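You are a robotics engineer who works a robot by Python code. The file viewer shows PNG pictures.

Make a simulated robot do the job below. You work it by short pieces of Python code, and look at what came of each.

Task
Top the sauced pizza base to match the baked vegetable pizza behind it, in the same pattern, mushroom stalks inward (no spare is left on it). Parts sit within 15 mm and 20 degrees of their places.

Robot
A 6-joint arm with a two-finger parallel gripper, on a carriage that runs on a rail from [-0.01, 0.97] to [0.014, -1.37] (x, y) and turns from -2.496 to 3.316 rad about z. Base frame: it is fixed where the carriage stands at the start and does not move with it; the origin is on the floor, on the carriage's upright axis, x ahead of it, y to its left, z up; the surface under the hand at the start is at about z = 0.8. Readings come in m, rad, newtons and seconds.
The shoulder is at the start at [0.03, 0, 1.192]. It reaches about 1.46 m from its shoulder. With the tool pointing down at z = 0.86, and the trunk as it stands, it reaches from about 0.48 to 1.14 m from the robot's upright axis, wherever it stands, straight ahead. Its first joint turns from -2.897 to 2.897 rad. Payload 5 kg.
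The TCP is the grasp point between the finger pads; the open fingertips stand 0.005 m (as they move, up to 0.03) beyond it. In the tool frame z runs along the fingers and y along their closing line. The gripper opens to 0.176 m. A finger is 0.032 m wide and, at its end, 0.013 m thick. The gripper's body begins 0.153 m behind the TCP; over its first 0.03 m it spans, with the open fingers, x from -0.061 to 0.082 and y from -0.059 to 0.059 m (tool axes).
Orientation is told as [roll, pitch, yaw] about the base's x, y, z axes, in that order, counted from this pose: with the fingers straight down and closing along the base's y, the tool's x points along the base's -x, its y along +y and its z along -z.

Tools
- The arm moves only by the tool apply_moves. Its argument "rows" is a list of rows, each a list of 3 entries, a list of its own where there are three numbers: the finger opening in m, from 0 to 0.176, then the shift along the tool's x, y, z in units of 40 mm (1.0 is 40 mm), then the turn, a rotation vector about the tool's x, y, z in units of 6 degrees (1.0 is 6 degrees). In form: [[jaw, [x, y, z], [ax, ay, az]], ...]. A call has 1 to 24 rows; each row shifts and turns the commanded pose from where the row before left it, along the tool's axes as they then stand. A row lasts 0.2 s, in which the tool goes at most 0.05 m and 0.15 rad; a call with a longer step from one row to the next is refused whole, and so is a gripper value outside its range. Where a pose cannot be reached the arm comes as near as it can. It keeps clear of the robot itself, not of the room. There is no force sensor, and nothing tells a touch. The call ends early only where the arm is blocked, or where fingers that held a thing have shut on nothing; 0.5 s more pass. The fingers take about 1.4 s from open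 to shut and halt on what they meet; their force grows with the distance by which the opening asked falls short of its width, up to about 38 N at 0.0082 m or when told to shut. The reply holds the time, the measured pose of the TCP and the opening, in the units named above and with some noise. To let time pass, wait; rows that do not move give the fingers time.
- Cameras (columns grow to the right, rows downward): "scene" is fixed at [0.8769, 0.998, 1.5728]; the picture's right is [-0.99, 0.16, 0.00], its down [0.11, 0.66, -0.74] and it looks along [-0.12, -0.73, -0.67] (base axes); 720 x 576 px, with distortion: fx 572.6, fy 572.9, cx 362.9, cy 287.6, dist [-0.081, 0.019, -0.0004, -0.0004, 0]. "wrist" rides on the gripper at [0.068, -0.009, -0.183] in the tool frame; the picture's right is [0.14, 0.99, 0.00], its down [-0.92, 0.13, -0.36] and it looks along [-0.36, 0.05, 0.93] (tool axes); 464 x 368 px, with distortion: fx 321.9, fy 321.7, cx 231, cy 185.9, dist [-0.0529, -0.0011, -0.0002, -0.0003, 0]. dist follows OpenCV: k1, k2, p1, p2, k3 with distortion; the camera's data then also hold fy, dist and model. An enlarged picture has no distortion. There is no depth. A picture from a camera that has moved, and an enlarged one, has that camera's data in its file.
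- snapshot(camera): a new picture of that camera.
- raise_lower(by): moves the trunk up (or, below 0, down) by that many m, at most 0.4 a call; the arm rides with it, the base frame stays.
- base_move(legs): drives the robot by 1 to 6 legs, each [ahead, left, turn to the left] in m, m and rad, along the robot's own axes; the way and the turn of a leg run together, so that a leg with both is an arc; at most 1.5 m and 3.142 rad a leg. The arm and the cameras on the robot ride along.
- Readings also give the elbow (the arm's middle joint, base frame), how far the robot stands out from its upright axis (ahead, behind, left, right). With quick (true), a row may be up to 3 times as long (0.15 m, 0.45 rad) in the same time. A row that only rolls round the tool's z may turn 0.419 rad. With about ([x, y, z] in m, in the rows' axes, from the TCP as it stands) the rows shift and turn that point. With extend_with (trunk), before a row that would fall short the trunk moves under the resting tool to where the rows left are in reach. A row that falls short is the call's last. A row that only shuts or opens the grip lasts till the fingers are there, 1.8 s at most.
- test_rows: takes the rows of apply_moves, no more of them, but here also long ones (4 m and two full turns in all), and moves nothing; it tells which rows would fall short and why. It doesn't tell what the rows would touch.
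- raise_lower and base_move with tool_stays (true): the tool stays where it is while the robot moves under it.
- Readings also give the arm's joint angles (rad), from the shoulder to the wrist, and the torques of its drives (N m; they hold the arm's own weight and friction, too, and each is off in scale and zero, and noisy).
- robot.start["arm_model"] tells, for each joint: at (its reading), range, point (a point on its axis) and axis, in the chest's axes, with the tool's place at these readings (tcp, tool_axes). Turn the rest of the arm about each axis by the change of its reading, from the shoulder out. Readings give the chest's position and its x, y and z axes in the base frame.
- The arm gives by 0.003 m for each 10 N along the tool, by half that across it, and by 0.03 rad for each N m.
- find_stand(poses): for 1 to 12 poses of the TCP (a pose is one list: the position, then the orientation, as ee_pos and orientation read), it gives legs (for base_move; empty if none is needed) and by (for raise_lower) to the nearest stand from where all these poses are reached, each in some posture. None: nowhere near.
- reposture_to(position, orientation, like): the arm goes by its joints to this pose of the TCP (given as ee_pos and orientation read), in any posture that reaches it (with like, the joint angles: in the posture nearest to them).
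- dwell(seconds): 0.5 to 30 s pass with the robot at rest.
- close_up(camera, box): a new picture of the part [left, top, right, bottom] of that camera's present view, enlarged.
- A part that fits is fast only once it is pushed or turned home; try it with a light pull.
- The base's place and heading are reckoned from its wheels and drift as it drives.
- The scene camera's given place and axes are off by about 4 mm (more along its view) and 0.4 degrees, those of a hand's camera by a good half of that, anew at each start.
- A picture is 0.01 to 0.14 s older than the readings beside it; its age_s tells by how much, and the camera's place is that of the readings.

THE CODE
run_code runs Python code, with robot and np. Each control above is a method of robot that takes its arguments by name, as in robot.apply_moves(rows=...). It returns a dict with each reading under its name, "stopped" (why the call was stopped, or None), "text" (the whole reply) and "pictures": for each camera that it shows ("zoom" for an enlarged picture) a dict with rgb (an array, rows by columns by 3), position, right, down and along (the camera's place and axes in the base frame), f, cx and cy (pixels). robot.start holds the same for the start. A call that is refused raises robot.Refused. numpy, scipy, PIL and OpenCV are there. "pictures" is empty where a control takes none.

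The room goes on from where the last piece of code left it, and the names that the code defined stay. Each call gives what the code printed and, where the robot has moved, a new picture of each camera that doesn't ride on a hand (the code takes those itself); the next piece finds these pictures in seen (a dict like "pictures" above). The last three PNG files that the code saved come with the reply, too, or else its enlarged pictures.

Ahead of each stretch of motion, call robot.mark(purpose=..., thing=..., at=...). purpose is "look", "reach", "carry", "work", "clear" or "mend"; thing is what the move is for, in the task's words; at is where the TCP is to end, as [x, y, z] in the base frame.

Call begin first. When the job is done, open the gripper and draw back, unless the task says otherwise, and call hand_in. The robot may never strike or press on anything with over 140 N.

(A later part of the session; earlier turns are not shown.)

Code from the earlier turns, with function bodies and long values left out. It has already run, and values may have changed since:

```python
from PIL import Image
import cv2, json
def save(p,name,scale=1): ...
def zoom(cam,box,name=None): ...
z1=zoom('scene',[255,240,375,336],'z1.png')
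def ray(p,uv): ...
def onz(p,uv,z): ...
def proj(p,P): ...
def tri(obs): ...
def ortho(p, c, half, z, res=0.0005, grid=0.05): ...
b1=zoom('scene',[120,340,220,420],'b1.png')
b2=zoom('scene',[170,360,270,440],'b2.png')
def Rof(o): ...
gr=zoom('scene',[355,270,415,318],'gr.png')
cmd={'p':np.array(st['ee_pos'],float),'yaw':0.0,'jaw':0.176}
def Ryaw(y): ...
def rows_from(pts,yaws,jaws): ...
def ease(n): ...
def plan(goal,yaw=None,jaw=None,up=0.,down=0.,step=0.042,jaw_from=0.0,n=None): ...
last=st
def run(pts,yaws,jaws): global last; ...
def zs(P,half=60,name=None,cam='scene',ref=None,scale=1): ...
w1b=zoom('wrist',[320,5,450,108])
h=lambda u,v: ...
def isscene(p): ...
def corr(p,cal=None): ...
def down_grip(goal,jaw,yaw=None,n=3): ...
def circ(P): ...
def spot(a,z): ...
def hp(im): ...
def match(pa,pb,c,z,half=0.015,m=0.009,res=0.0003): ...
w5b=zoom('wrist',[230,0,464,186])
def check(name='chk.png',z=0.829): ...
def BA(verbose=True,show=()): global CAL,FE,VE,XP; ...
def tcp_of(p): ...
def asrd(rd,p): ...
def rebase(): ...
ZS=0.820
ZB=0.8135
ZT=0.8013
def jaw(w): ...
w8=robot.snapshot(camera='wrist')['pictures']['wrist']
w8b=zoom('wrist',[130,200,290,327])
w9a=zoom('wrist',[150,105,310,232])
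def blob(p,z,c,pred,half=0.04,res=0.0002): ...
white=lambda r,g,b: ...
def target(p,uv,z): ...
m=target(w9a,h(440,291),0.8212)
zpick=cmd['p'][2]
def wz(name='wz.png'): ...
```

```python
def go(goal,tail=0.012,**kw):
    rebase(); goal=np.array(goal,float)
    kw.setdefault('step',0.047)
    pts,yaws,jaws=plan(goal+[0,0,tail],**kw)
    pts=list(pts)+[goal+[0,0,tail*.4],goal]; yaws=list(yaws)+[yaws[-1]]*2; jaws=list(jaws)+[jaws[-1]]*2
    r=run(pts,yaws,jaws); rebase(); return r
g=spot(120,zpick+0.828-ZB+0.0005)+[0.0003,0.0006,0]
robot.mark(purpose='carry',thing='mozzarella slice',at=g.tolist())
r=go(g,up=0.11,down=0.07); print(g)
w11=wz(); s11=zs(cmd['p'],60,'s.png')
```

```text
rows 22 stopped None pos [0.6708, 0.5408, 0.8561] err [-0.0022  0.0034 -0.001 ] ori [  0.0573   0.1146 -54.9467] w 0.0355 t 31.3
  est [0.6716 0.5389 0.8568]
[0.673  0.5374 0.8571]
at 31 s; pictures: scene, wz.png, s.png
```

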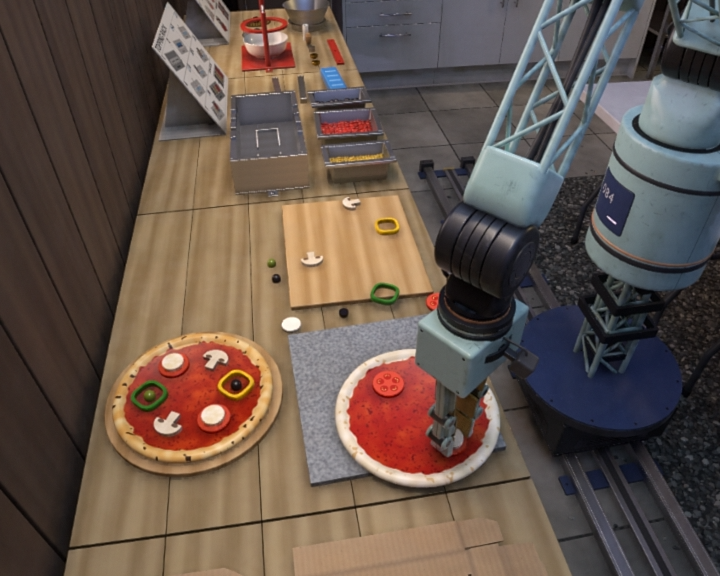

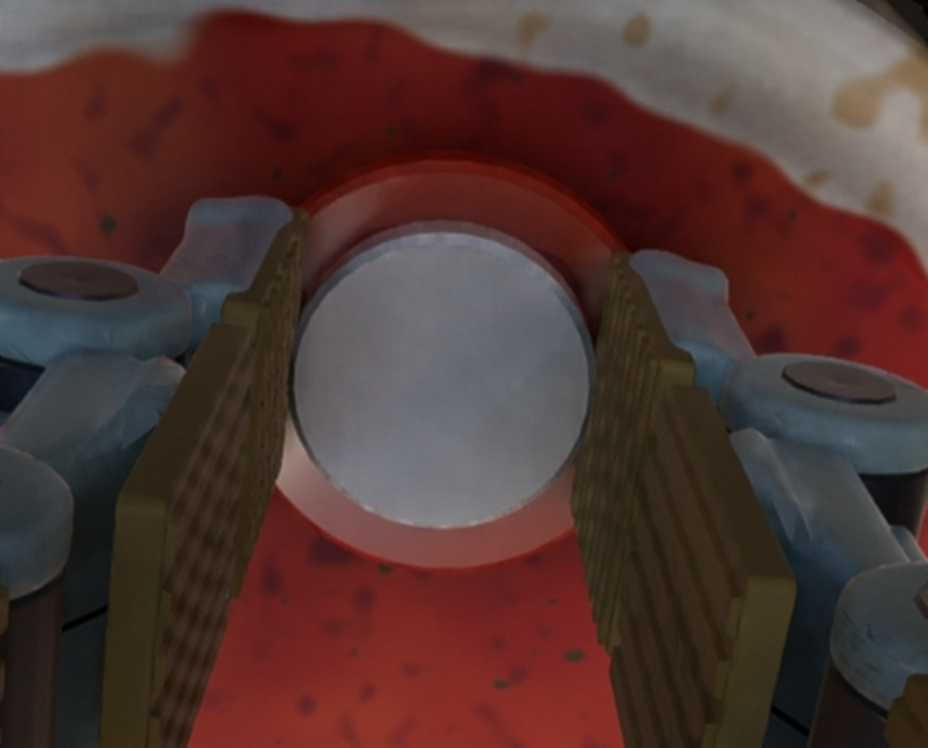

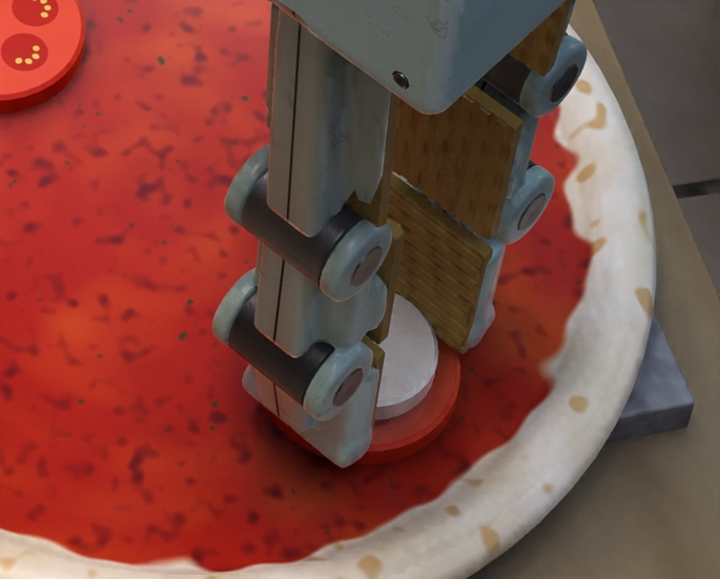

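```python
robot.mark(purpose='clear',thing='mozzarella slice',at=cmd['p'].tolist()); jaw(0.052); rebase()
robot.mark(purpose='reach',thing='second mozzarella slice',at=[0.8921,0.237,0.829])
r=run(*plan([0.8921,0.237,0.852],yaw=-87,up=0.09,down=0.06,step=0.047)); rebase()
w12=wz(); s12=zs(cmd['p']-[0,0,.02],60,'s.png'); ck=check(z=0.835)
w12f=robot.snapshot(camera='wrist')['pictures']['wrist']
```

```text
rows 1 stopped None pos [0.6709, 0.5407, 0.8558] err [-0.0007  0.0018 -0.001 ] ori [  0.0573   0.1146 -54.9467] w 0.0521 t 32.1
  est [0.6712 0.5393 0.8565]
rows 13 stopped None pos [0.8928, 0.2356, 0.8526] err [ 0.0007 -0.0014  0.0006] ori [  0.0573   0.0573 -87.2042] w 0.0521 t 35.3
  est [0.8922 0.2357 0.8526]
at 35 s; pictures: scene, wz.png, s.png, chk.png
```

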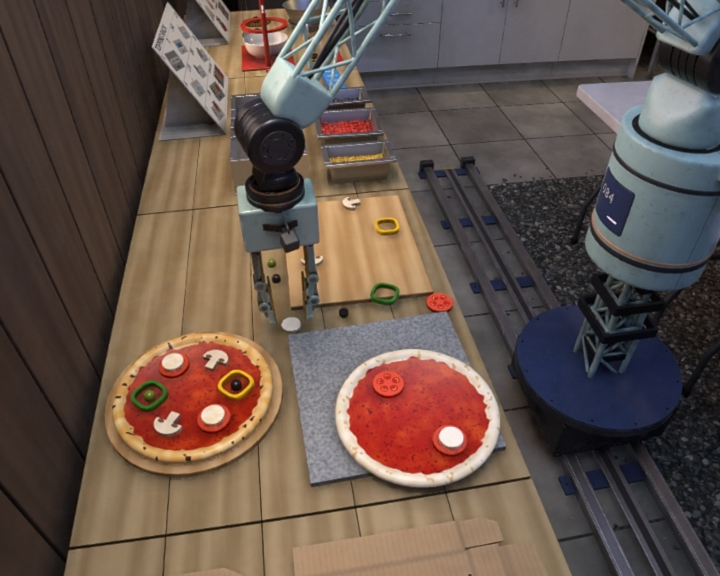

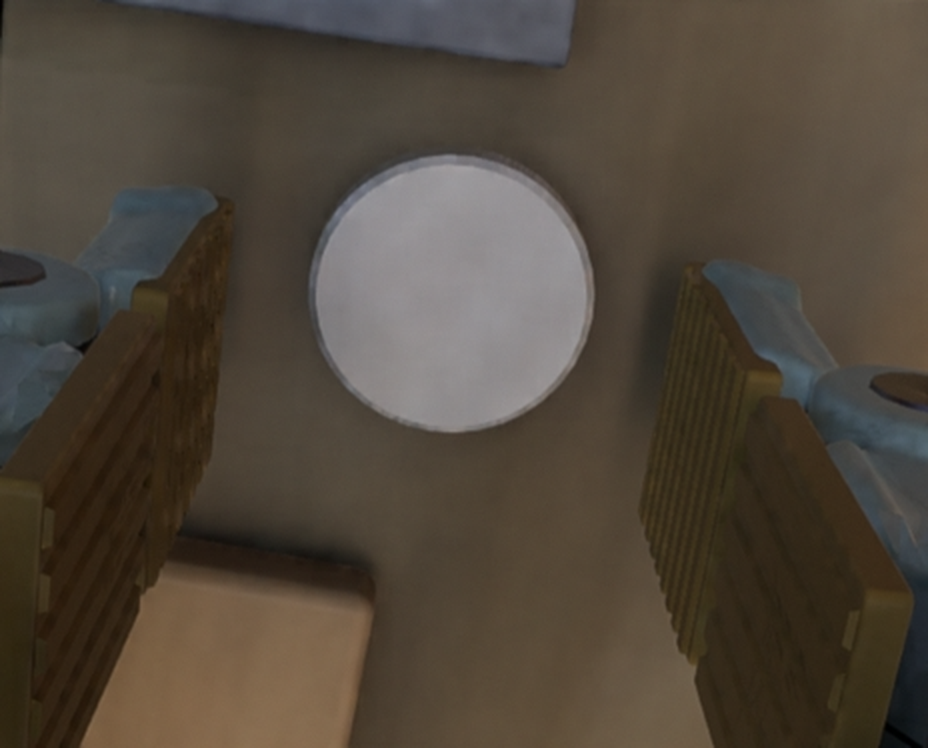

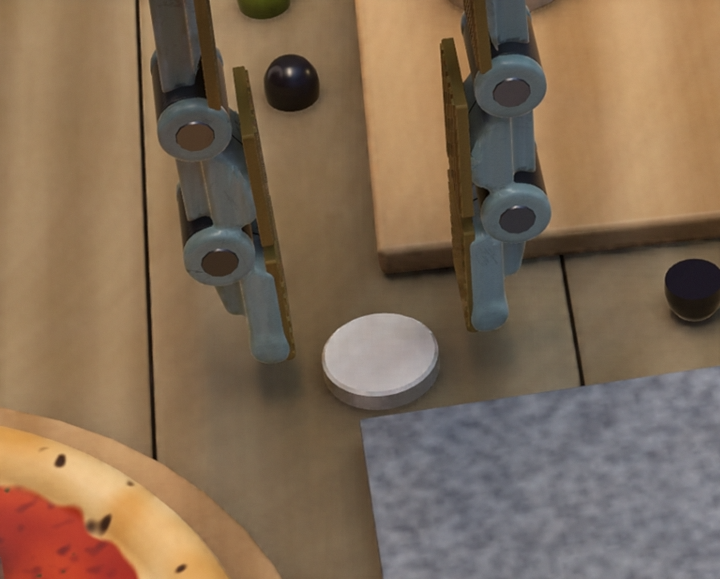

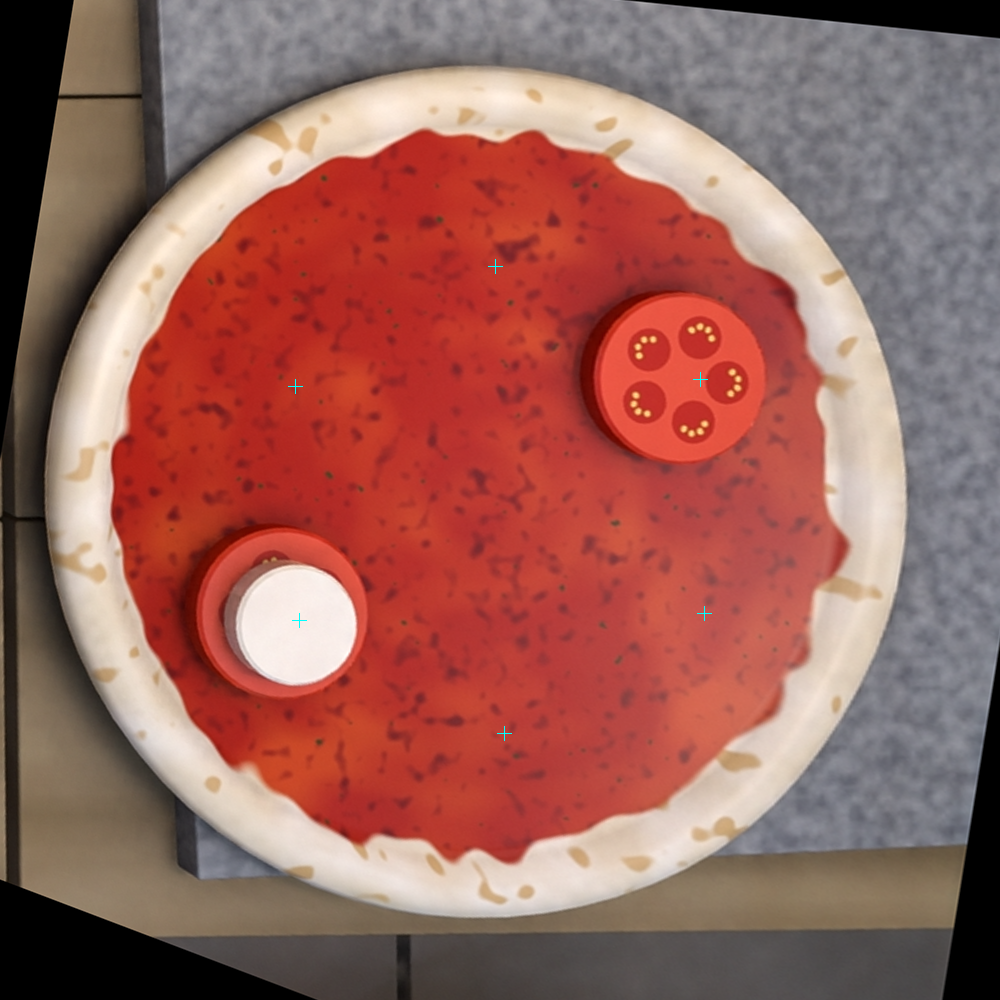

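```python
m=target(w12,h(452,297),0.8088)
r=down_grip([m[0],m[1],0.8292],0.0325); rebase(); zpick=cmd['p'][2]
w13=wz('wz0.png')
if r['stopped'] is None and r['width']>0.034:
    g=spot(300,zpick+0.828-ZT+0.0005)+[0.0005,0.0,0]
    robot.mark(purpose='carry',thing='second mozzarella slice',at=g.tolist())
    r=go(g,yaw=-55,up=0.10,down=0.05); print(g)
    w14=wz(); s14=zs(cmd['p'],60,'s.png')
```

```text
seen [0.8922 0.2376 0.8088] rel [ 0.0004  0.003  -0.0444]
rows 4 stopped None pos [0.8933, 0.2398, 0.8295] err [0.0006 0.0011 0.0003] ori [ -0.0573  -0.0573 -87.2042] w 0.0357 t 37.0
  est [0.8927 0.2389 0.8297]
rows 11 stopped None pos [0.7467, 0.4165, 0.8568] err [ 0.0013 -0.0003 -0.0001] ori [ -0.1146   0.1146 -54.8894] w 0.0357 t 39.7
  est [0.7458 0.4165 0.8573]
[0.7454 0.4168 0.8569]
at 40 s; pictures: scene, wz0.png, wz.png, s.png
```

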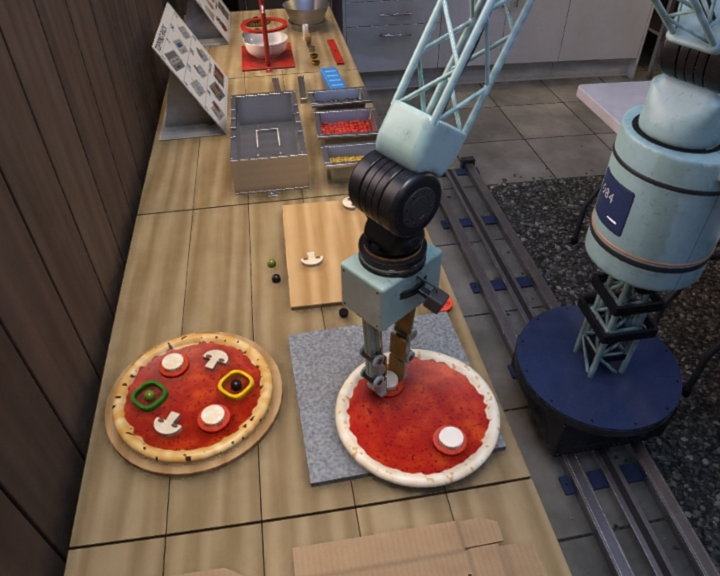

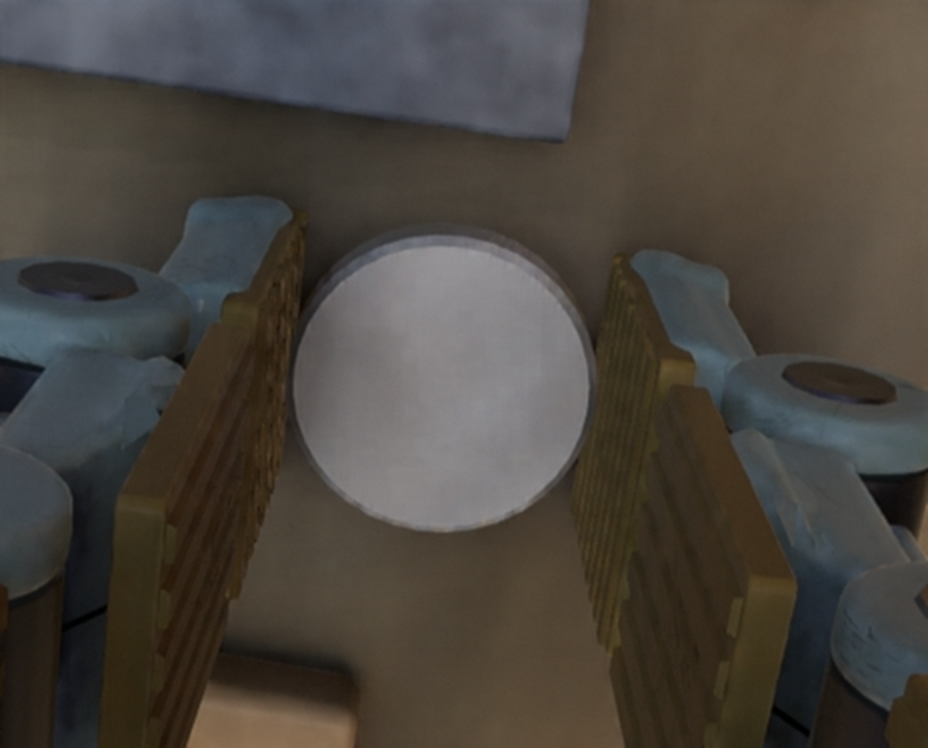

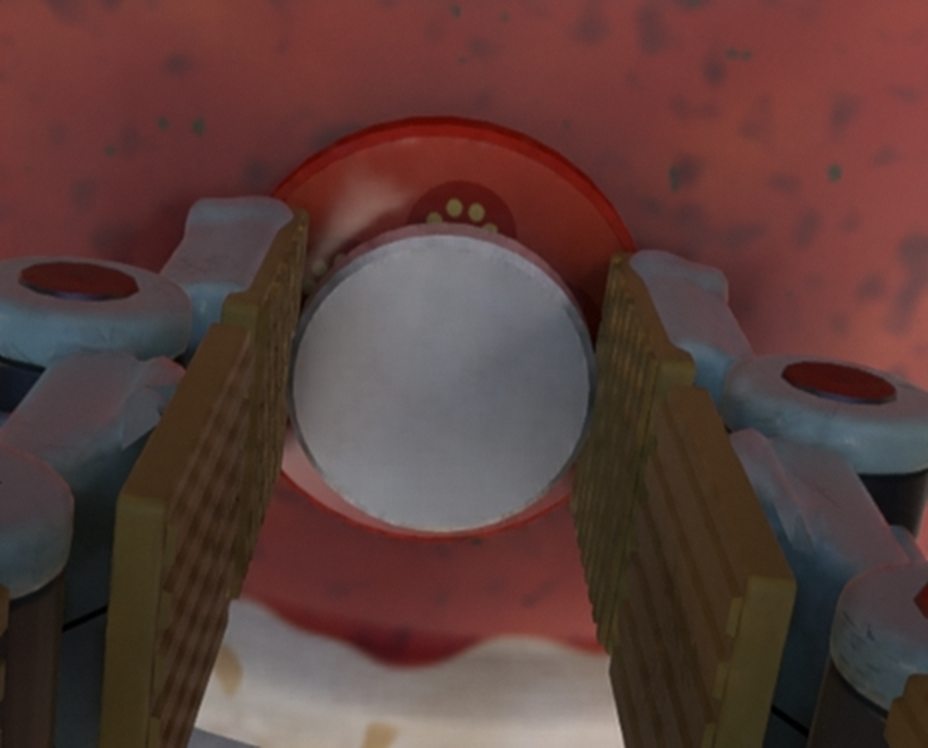

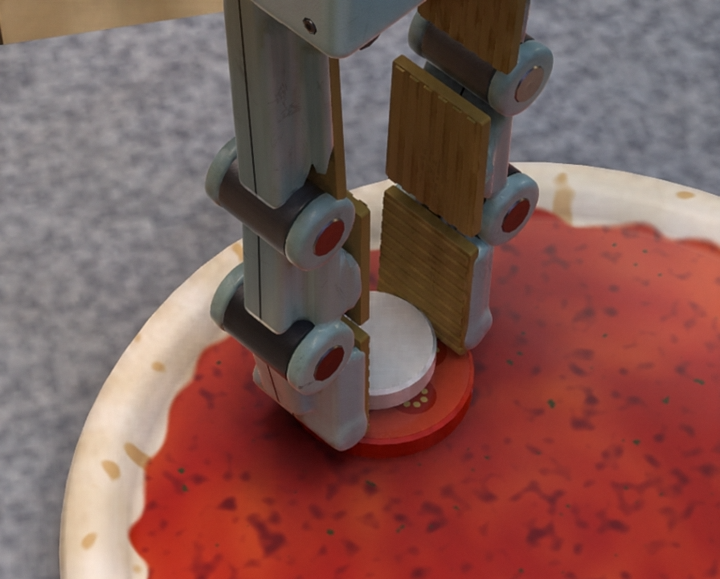

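```python
bo=tri([(corr(z1),(128.5,235)),(corr(w5b),h(720,155))]); gol=tri([(corr(z1),(100,143)),(corr(w5b),h(526,394))]); print(bo,gol)
a=onz(corr(z1),[(100.5,243),(157,239)],ZT); print('dia',np.linalg.norm(a[0]-a[1]), onz(corr(z1),(129,262),ZT),onz(corr(z1),(100,169),ZT))
print('board edge',onz(corr(w5b),[h(700,0),h(300,410)],0.812))
robot.mark(purpose='clear',thing='second mozzarella slice',at=cmd['p'].tolist()); jaw(0.050); rebase()
b=bo[0]
robot.mark(purpose='reach',thing='black olive',at=[b[0],b[1],0.828])
r=run(*plan([b[0],b[1],0.858],yaw=0,jaw=0.034,jaw_from=0.05,up=0.09,down=0.06,step=0.047)); rebase(); r15=r
w15=wz(); s15=zs(cmd['p']-[0,0,.02],60,'s.png'); ck=check(z=0.835)
```

```text
(array([0.9137, 0.1014, 0.8058]), array([0.0002, 0.0002])) (array([0.9213, 0.0505, 0.8057]), array([0.0001, 0.0001]))
dia 0.019124907748962507 [0.9146 0.1101 0.8013] [0.9223 0.0593 0.8013]
board edge [[0.8887 0.1105 0.812 ]
 [0.8895 0.0175 0.812 ]]
rows 1 stopped None pos [0.7462, 0.417, 0.857] err [ 0.0004  0.0005 -0.0003] ori [ -0.1146   0.1146 -54.8894] w 0.0501 t 40.2
  est [0.746  0.4163 0.8569]
rows 12 stopped None pos [0.9149, 0.1019, 0.8572] err [ 0.0012  0.0005 -0.0008] ori [0.1146 0.2292 0.    ] w 0.0341 t 43.1
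  est [0.9146 0.1019 0.8574]
at 43 s; pictures: scene, wz.png, s.png, chk.png
```

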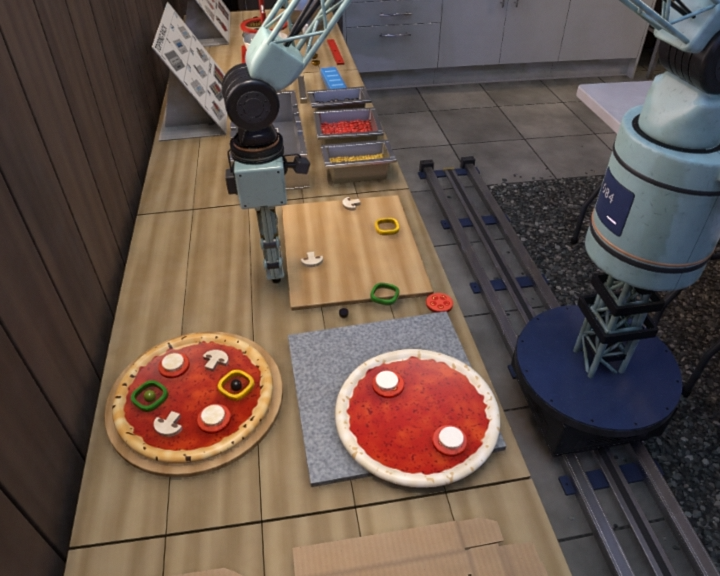

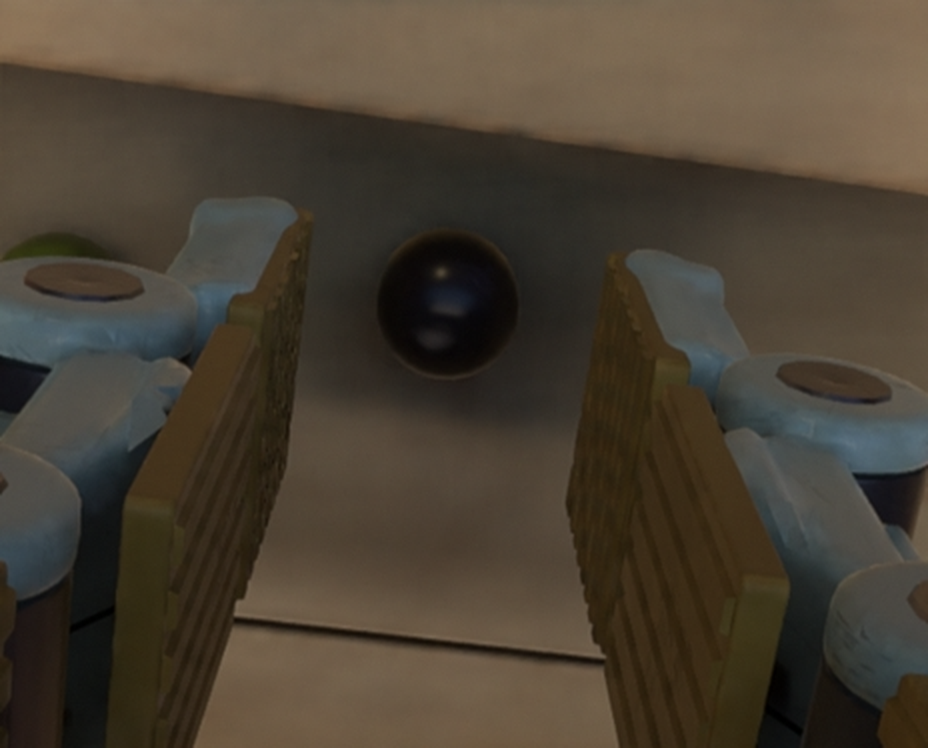

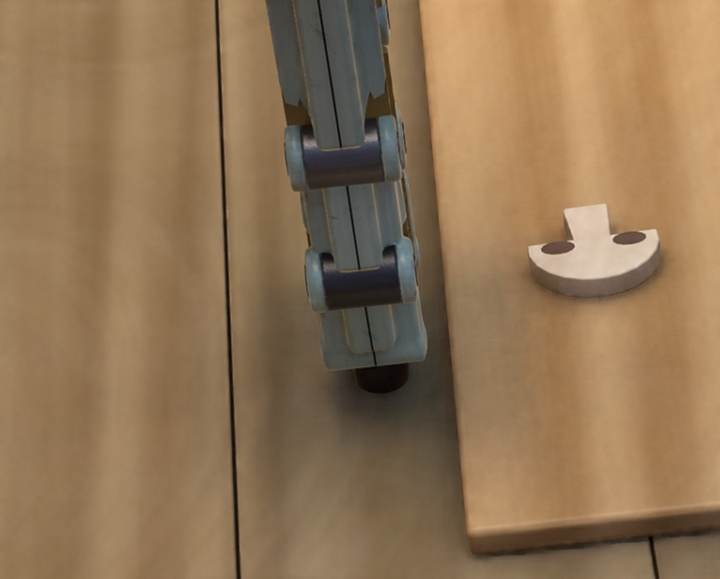

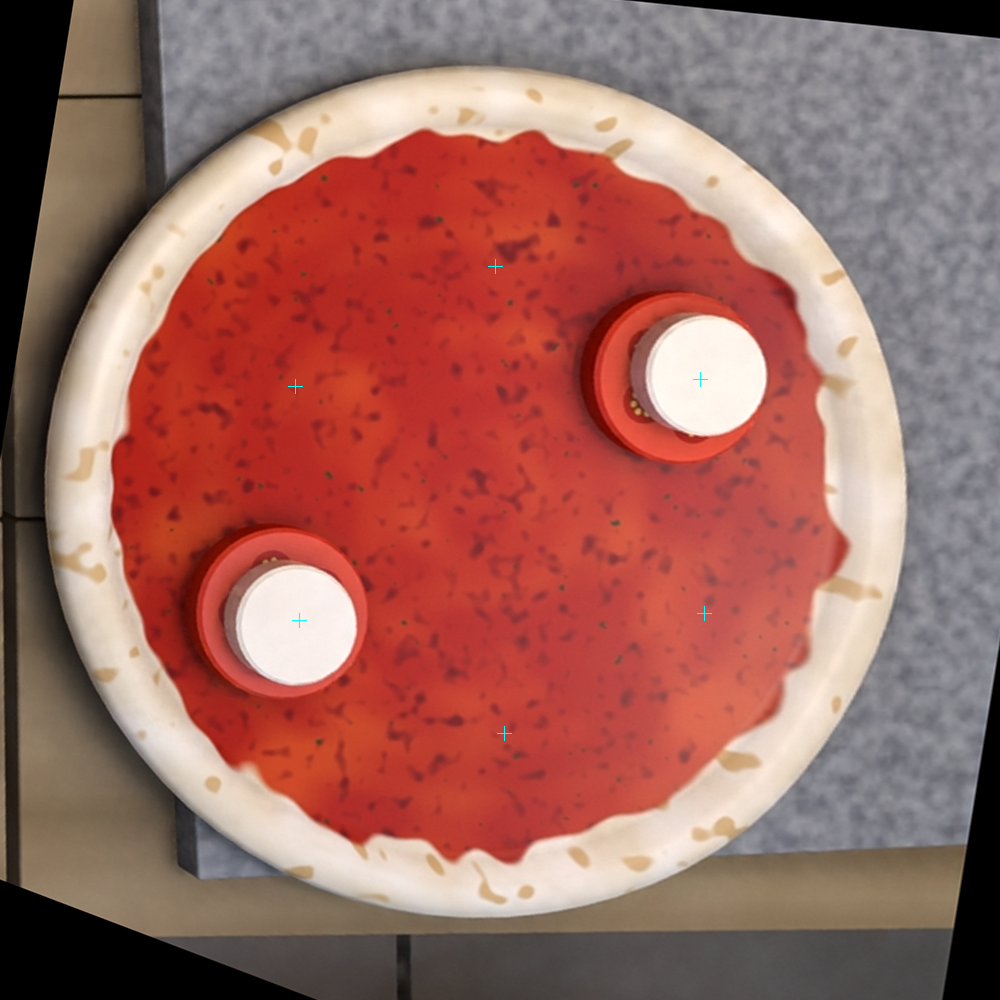

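```python
m=target(w15,h(448,304),0.8035)
r=down_grip([m[0],m[1],0.8273],0.015); rebase(); zpick=cmd['p'][2]
w16=wz(); s16=zs(cmd['p']-[0,0,.01],60,'s.png'); print(r['joint torques'],r15['joint torques'])
```

```text
seen [0.9155 0.1027 0.8035] rel [ 0.0005  0.0005 -0.0536]
rows 4 stopped None pos [0.9151, 0.1026, 0.8288] err [-0.      0.0002  0.0015] ori [ 0.0573  0.     -0.1146] w 0.019 t 44.7
  est [0.9155 0.1023 0.8287]
[-1.8, -93.73, -2.24, -20.01, -0.74, -0.2, -0.26] [-0.9, -97.39, -2.25, -23.79, -0.87, 0.24, -0.22]
at 45 s; pictures: scene, wz.png, s.png
```

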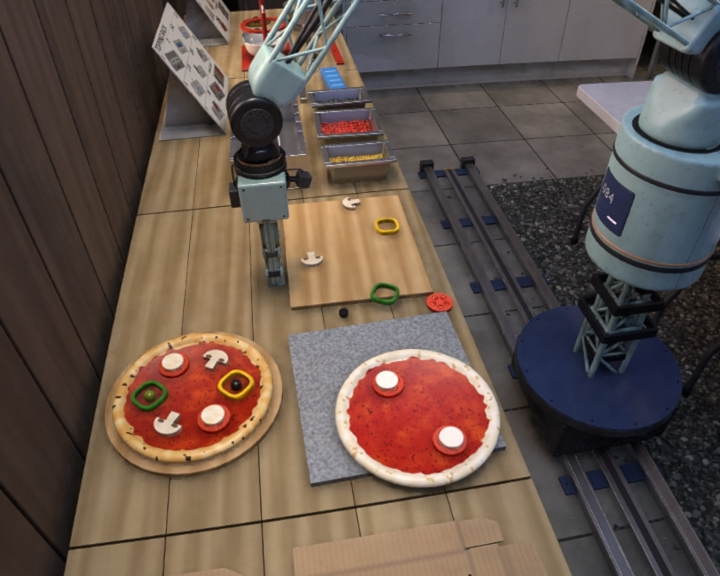

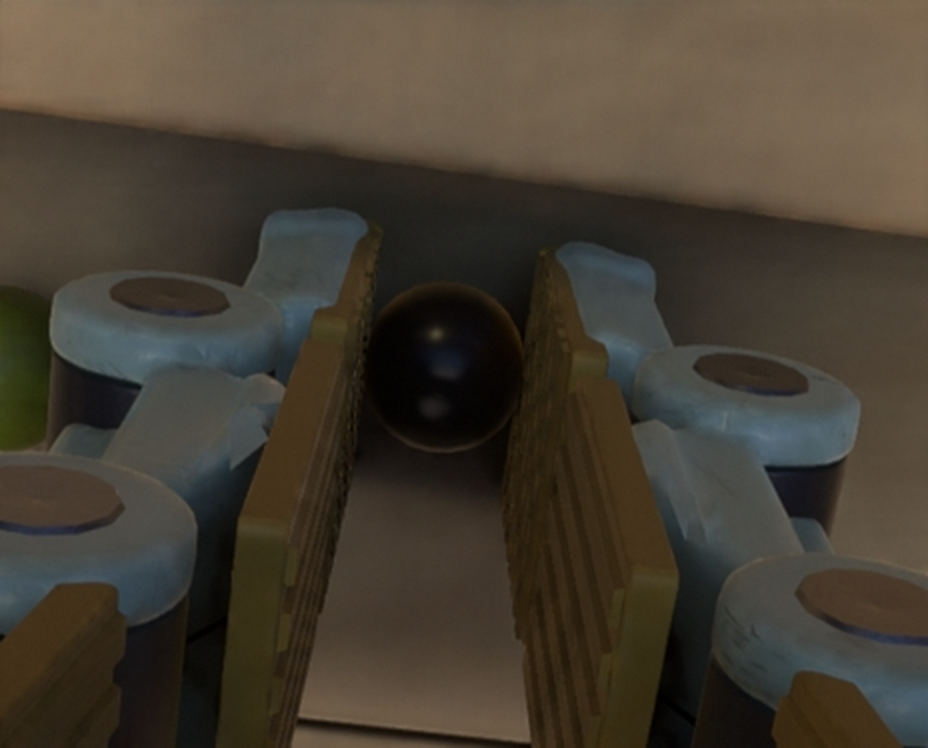

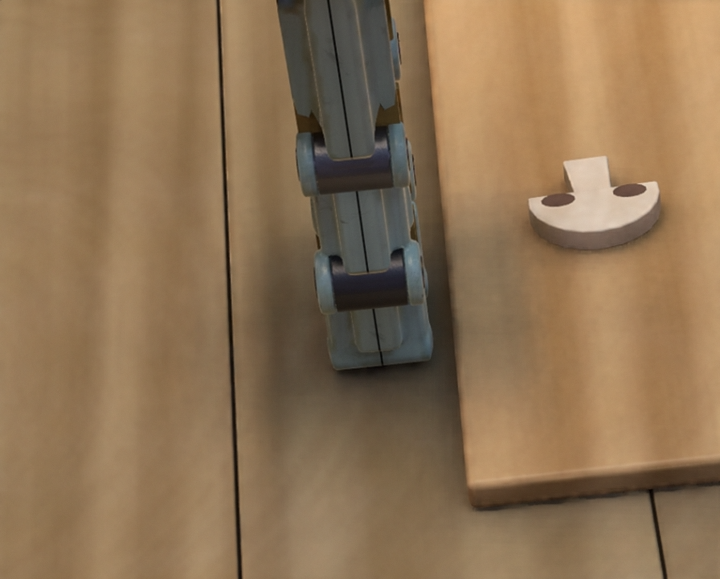

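```python
g=spot(180,zpick+ZS-ZT+0.0003)
robot.mark(purpose='carry',thing='black olive',at=g.tolist())
r=go(g,up=0.13,down=0.08); print(g)
w17=wz(); s17=zs(cmd['p'],60,'s.png'); print(r['joint torques'])
```

```text
rows 18 stopped None pos [0.6401, 0.4766, 0.8456] err [ 0.0013  0.001  -0.0021] ori [ 0.0573  0.     -0.1146] w 0.019 t 48.6
  est [0.6397 0.476  0.8464]
[0.6388 0.4756 0.8477]
[-1.14, -85.87, -2.57, -16.81, -0.87, -0.2, -0.33]
at 49 s; pictures: scene, wz.png, s.png
```

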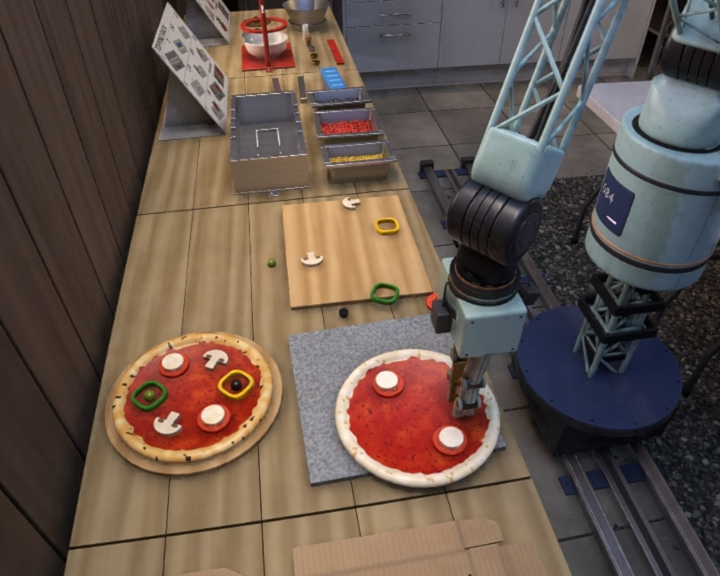

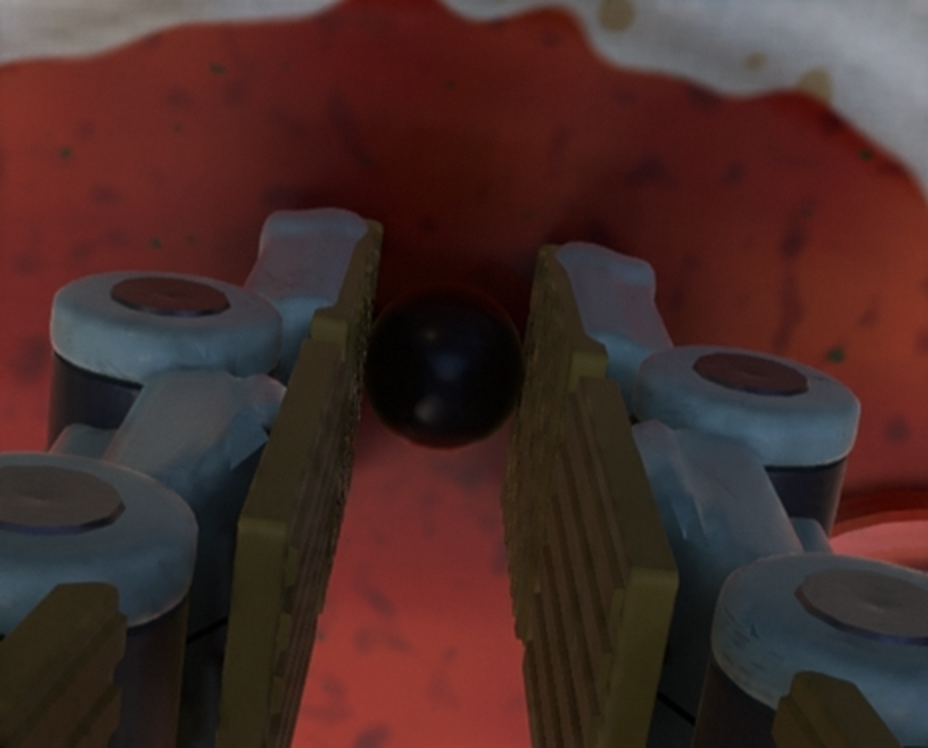

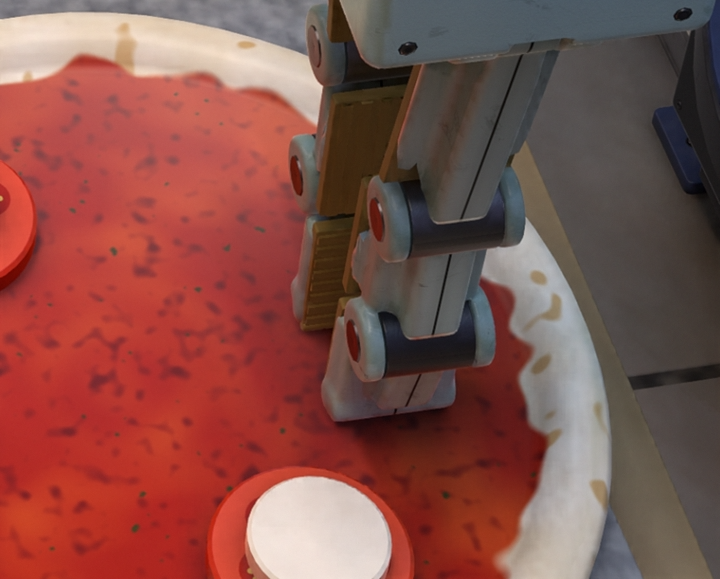

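```python
robot.mark(purpose='clear',thing='black olive',at=cmd['p'].tolist()); jaw(0.034); rebase()
b=gol[0]
robot.mark(purpose='reach',thing='green olive',at=[b[0],b[1],0.828])
r=run(*plan([b[0],b[1],0.856],up=0.12,down=0.07,step=0.047)); rebase()
w18=wz(); s18=zs(spot(180,0.83),60,'s.png'); ck=check(z=0.825)
```

```text
rows 1 stopped None pos [0.639, 0.477, 0.8463] err [-0.0007  0.001  -0.0001] ori [ 0.1146  0.     -0.1146] w 0.0335 t 49.4
  est [0.6399 0.4764 0.8467]
rows 17 stopped None pos [0.9174, 0.0511, 0.8534] err [-0.0039  0.0006 -0.0026] ori [ 0.1146  0.     -0.1146] w 0.034 t 53.3
  est [0.9184 0.0508 0.8545]
at 53 s; pictures: scene, wz.png, s.png, chk.png
```

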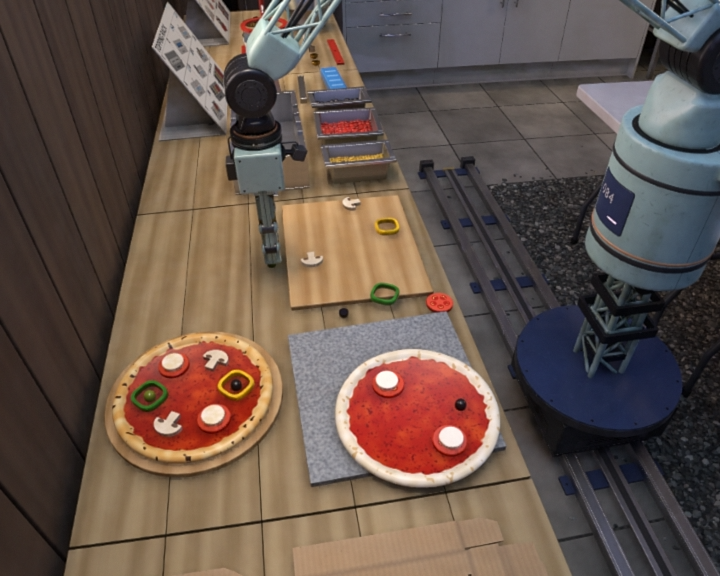

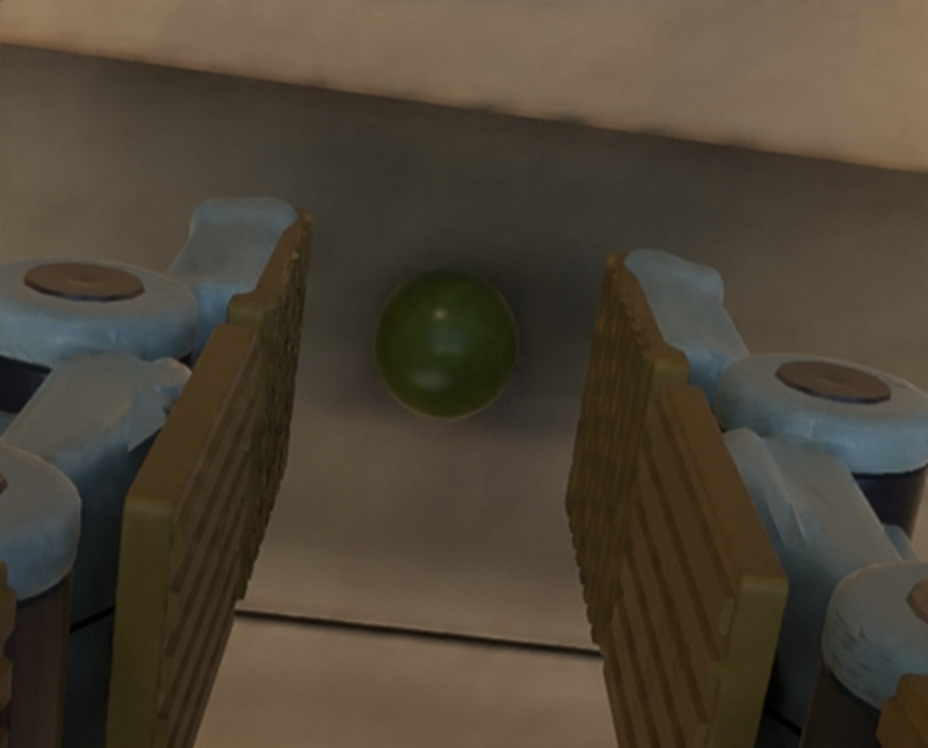

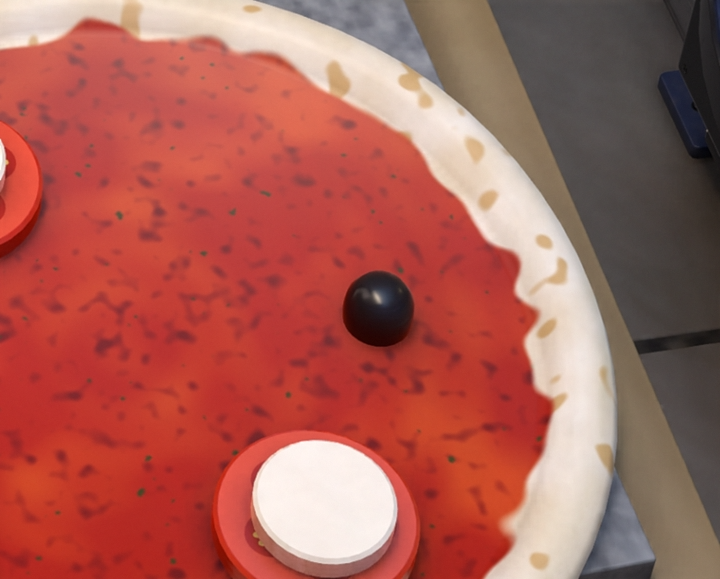

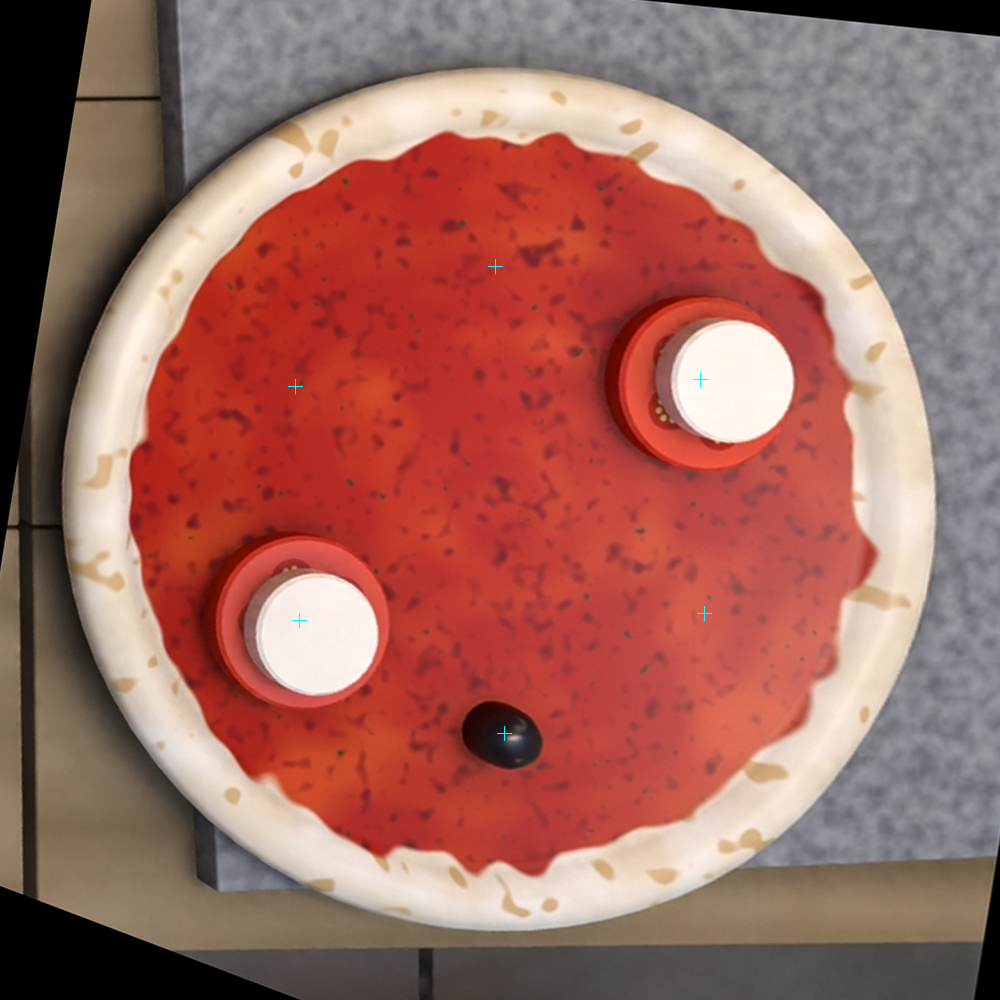

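```python
m=target(w18,h(446,343),0.8035)
r=down_grip([m[0],m[1],0.8278],0.015); rebase(); zpick=cmd['p'][2]
w19=wz('wz0.png')
if r['stopped'] is None and r['width']>0.0175:
    g=spot(0,zpick+ZS-ZT+0.0005)
    robot.mark(purpose='carry',thing='green olive',at=g.tolist())
    r=go(g,yaw=25,up=0.12,down=0.09); print(g)
    w20=wz(); s20=zs(cmd['p'],60,'s.png')
```

```text
seen [0.9221 0.0515 0.8035] rel [ 0.0051  0.0008 -0.0508]
rows 4 stopped None pos [0.9236, 0.0499, 0.8294] err [ 0.     -0.0017  0.0016] ori [ 0.0573  0.     -0.1146] w 0.0187 t 55.1
  est [0.924  0.0504 0.8289]
rows 18 stopped None pos [0.7785, 0.4772, 0.848] err [-0.0003 -0.0008 -0.0001] ori [-0.0573  0.0573 24.6945] w 0.0187 t 59.2
  est [0.7787 0.4776 0.8482]
[0.7788 0.478  0.8481]
at 59 s; pictures: scene, wz0.png, wz.png, s.png
```

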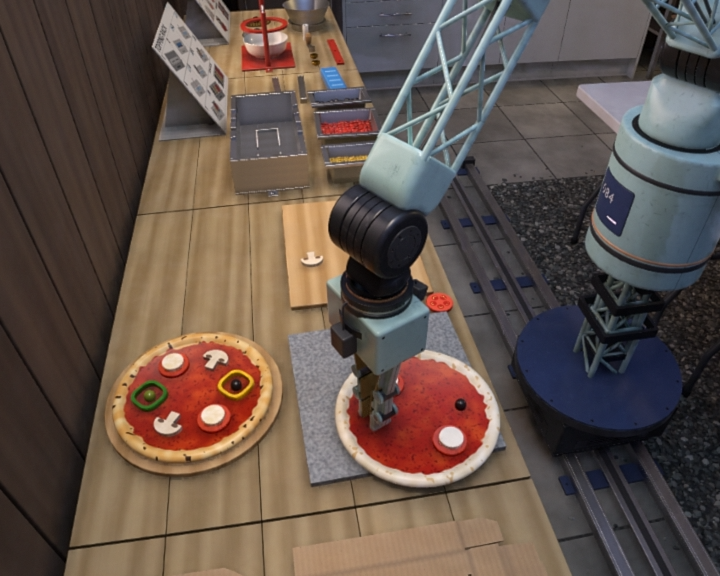

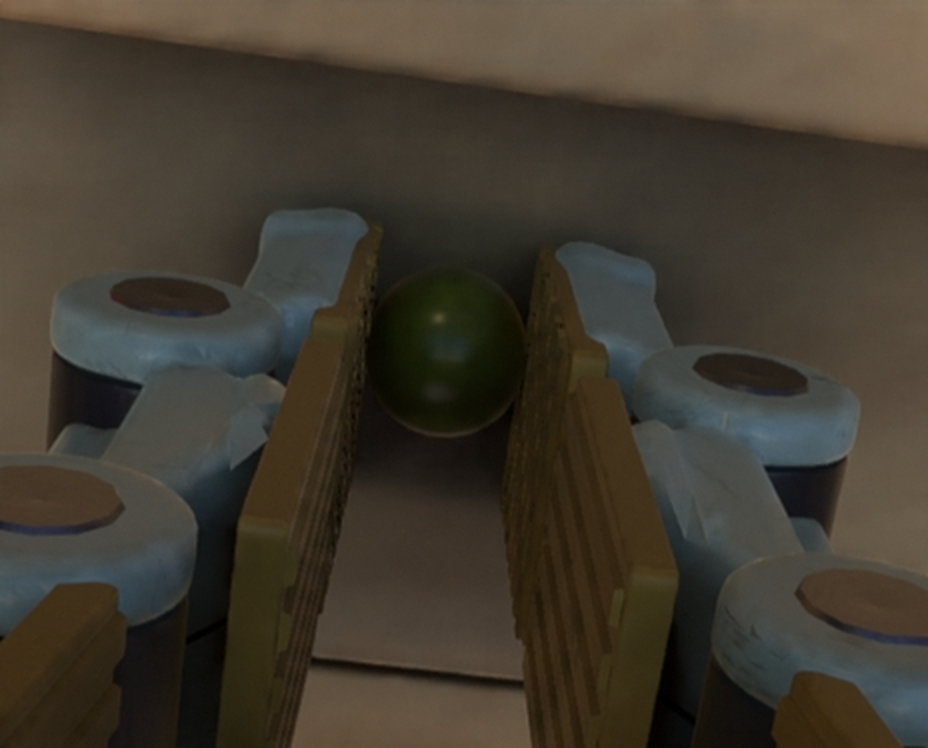

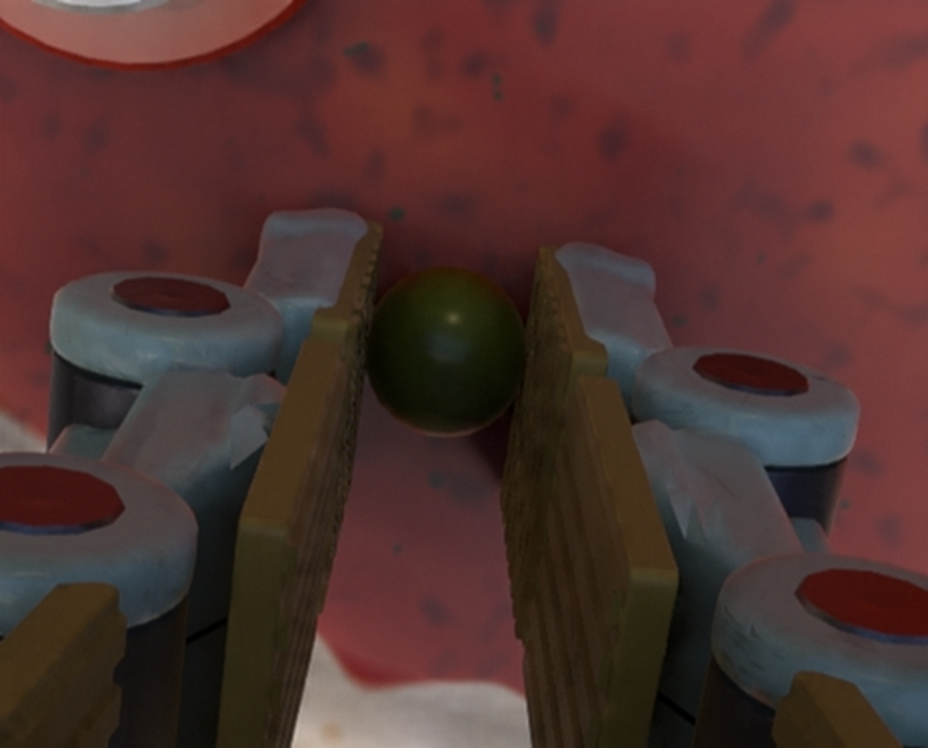

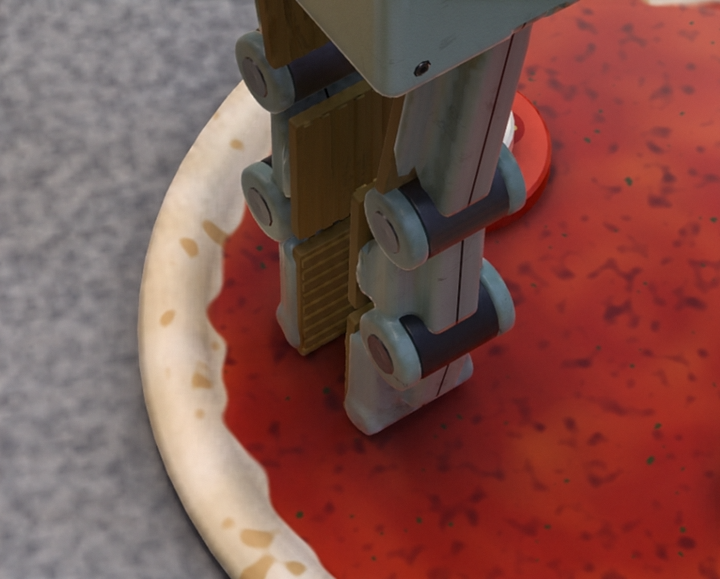

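```python
cg=onz(corr(gr),(358,266),0.823); print(cg)
ims=[ortho(corr(gr),cg,0.04,0.823,0.0002,0),ortho(corr(w1b),XP['yellow'],0.04,0.8235,0.0002,0),
     ortho(corr(b1),onz(corr(b1),(212,390),0.8286),0.04,0.8286,0.0002,0),ortho(corr(b2),onz(corr(b2),(475,167),0.8286),0.04,0.8286,0.0002,0)]
Image.fromarray(np.vstack([np.hstack(ims[:2]),np.hstack(ims[2:])])).save('rings.png')
for im,col in zip(ims,'gygy'):
    R_,G_,B_=[im[...,k].astype(int) for k in range(3)]
    M=((G_>R_+5)&(G_>B_+15)) if col=='g' else ((G_>0.55*R_)&(B_<0.55*G_))
    cs=max(cv2.findContours(M.astype(np.uint8),cv2.RETR_EXTERNAL,cv2.CHAIN_APPROX_NONE)[0],key=cv2.contourArea)
    mm=cv2.moments(cs);c0=np.array([mm['m10'],mm['m01']])/mm['m00']; d=cs[:,0]-c0
    th=np.arctan2(-d[:,0],-d[:,1]);rr=np.linalg.norm(d,axis=1)*.2
    A=np.c_[np.ones(len(th)),np.cos(2*th),np.sin(2*th),np.cos(4*th),np.sin(4*th)];s=np.linalg.lstsq(A,rr,rcond=None)[0]
    print(col,'r',s[0].round(1),'h2',np.hypot(*s[1:3]).round(1),'h4',np.hypot(*s[3:]).round(1),'corner at',np.degrees(np.arctan2(s[4],s[3])/4).round(1))
```

```text
[0.7074 0.1939 0.823 ]
g r 29.8 h2 2.2 h4 1.6 corner at 17.1
y r 28.3 h2 0.4 h4 1.6 corner at 44.7
g r 28.4 h2 1.0 h4 1.6 corner at 1.3
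y r 28.8 h2 0.8 h4 1.5 corner at 1.2
at 59 s; pictures: rings.png
```

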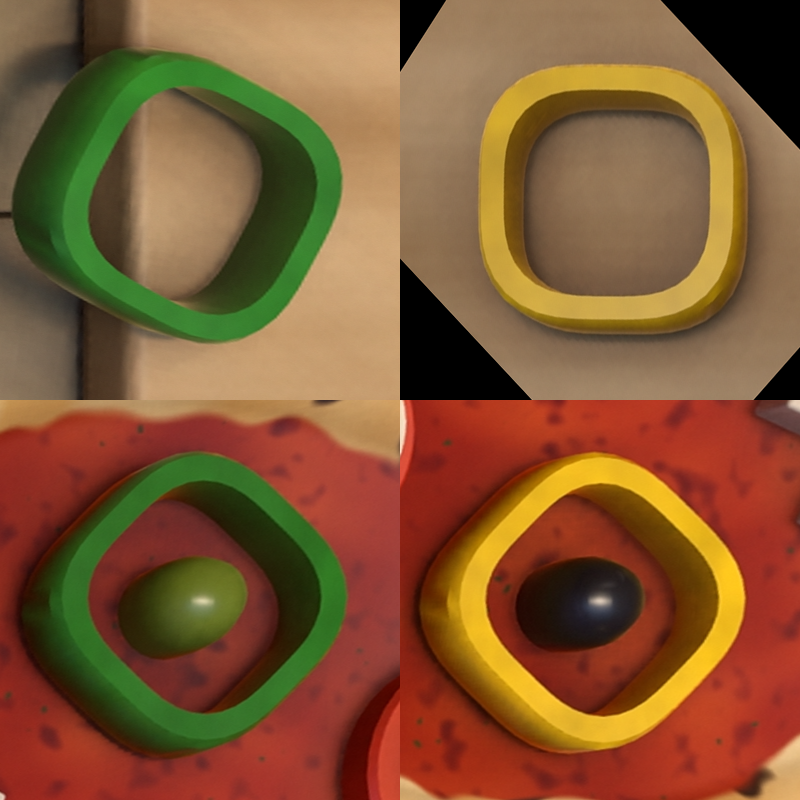

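```python
robot.mark(purpose='clear',thing='green olive',at=cmd['p'].tolist()); jaw(0.036); rebase()
robot.mark(purpose='reach',thing='green pepper ring',at=[0.7076,0.193,0.841])
r=run(*plan([0.7076,0.193,0.866],yaw=63,jaw=0.070,jaw_from=0.03,up=0.10,down=0.06,step=0.045)); rebase()
w21=wz(); ck=check(z=0.825)
Image.fromarray(ortho(corr(w21),[0.7076,0.1933],0.05,0.8232,0.0002,0)).save('o.png')
```

```text
rows 1 stopped None pos [0.7784, 0.4777, 0.8482] err [-0.0003  0.0001 -0.    ] ori [-0.0573  0.0573 24.6945] w 0.0358 t 59.9
  est [0.7785 0.4778 0.8484]
rows 11 stopped None pos [0.7056, 0.194, 0.8655] err [-0.002   0.001  -0.0005] ori [ 0.2865 -0.3438 62.9681] w 0.0698 t 62.5
  est [0.7067 0.1934 0.8657]
at 62 s; pictures: scene, wz.png, chk.png, o.png
```

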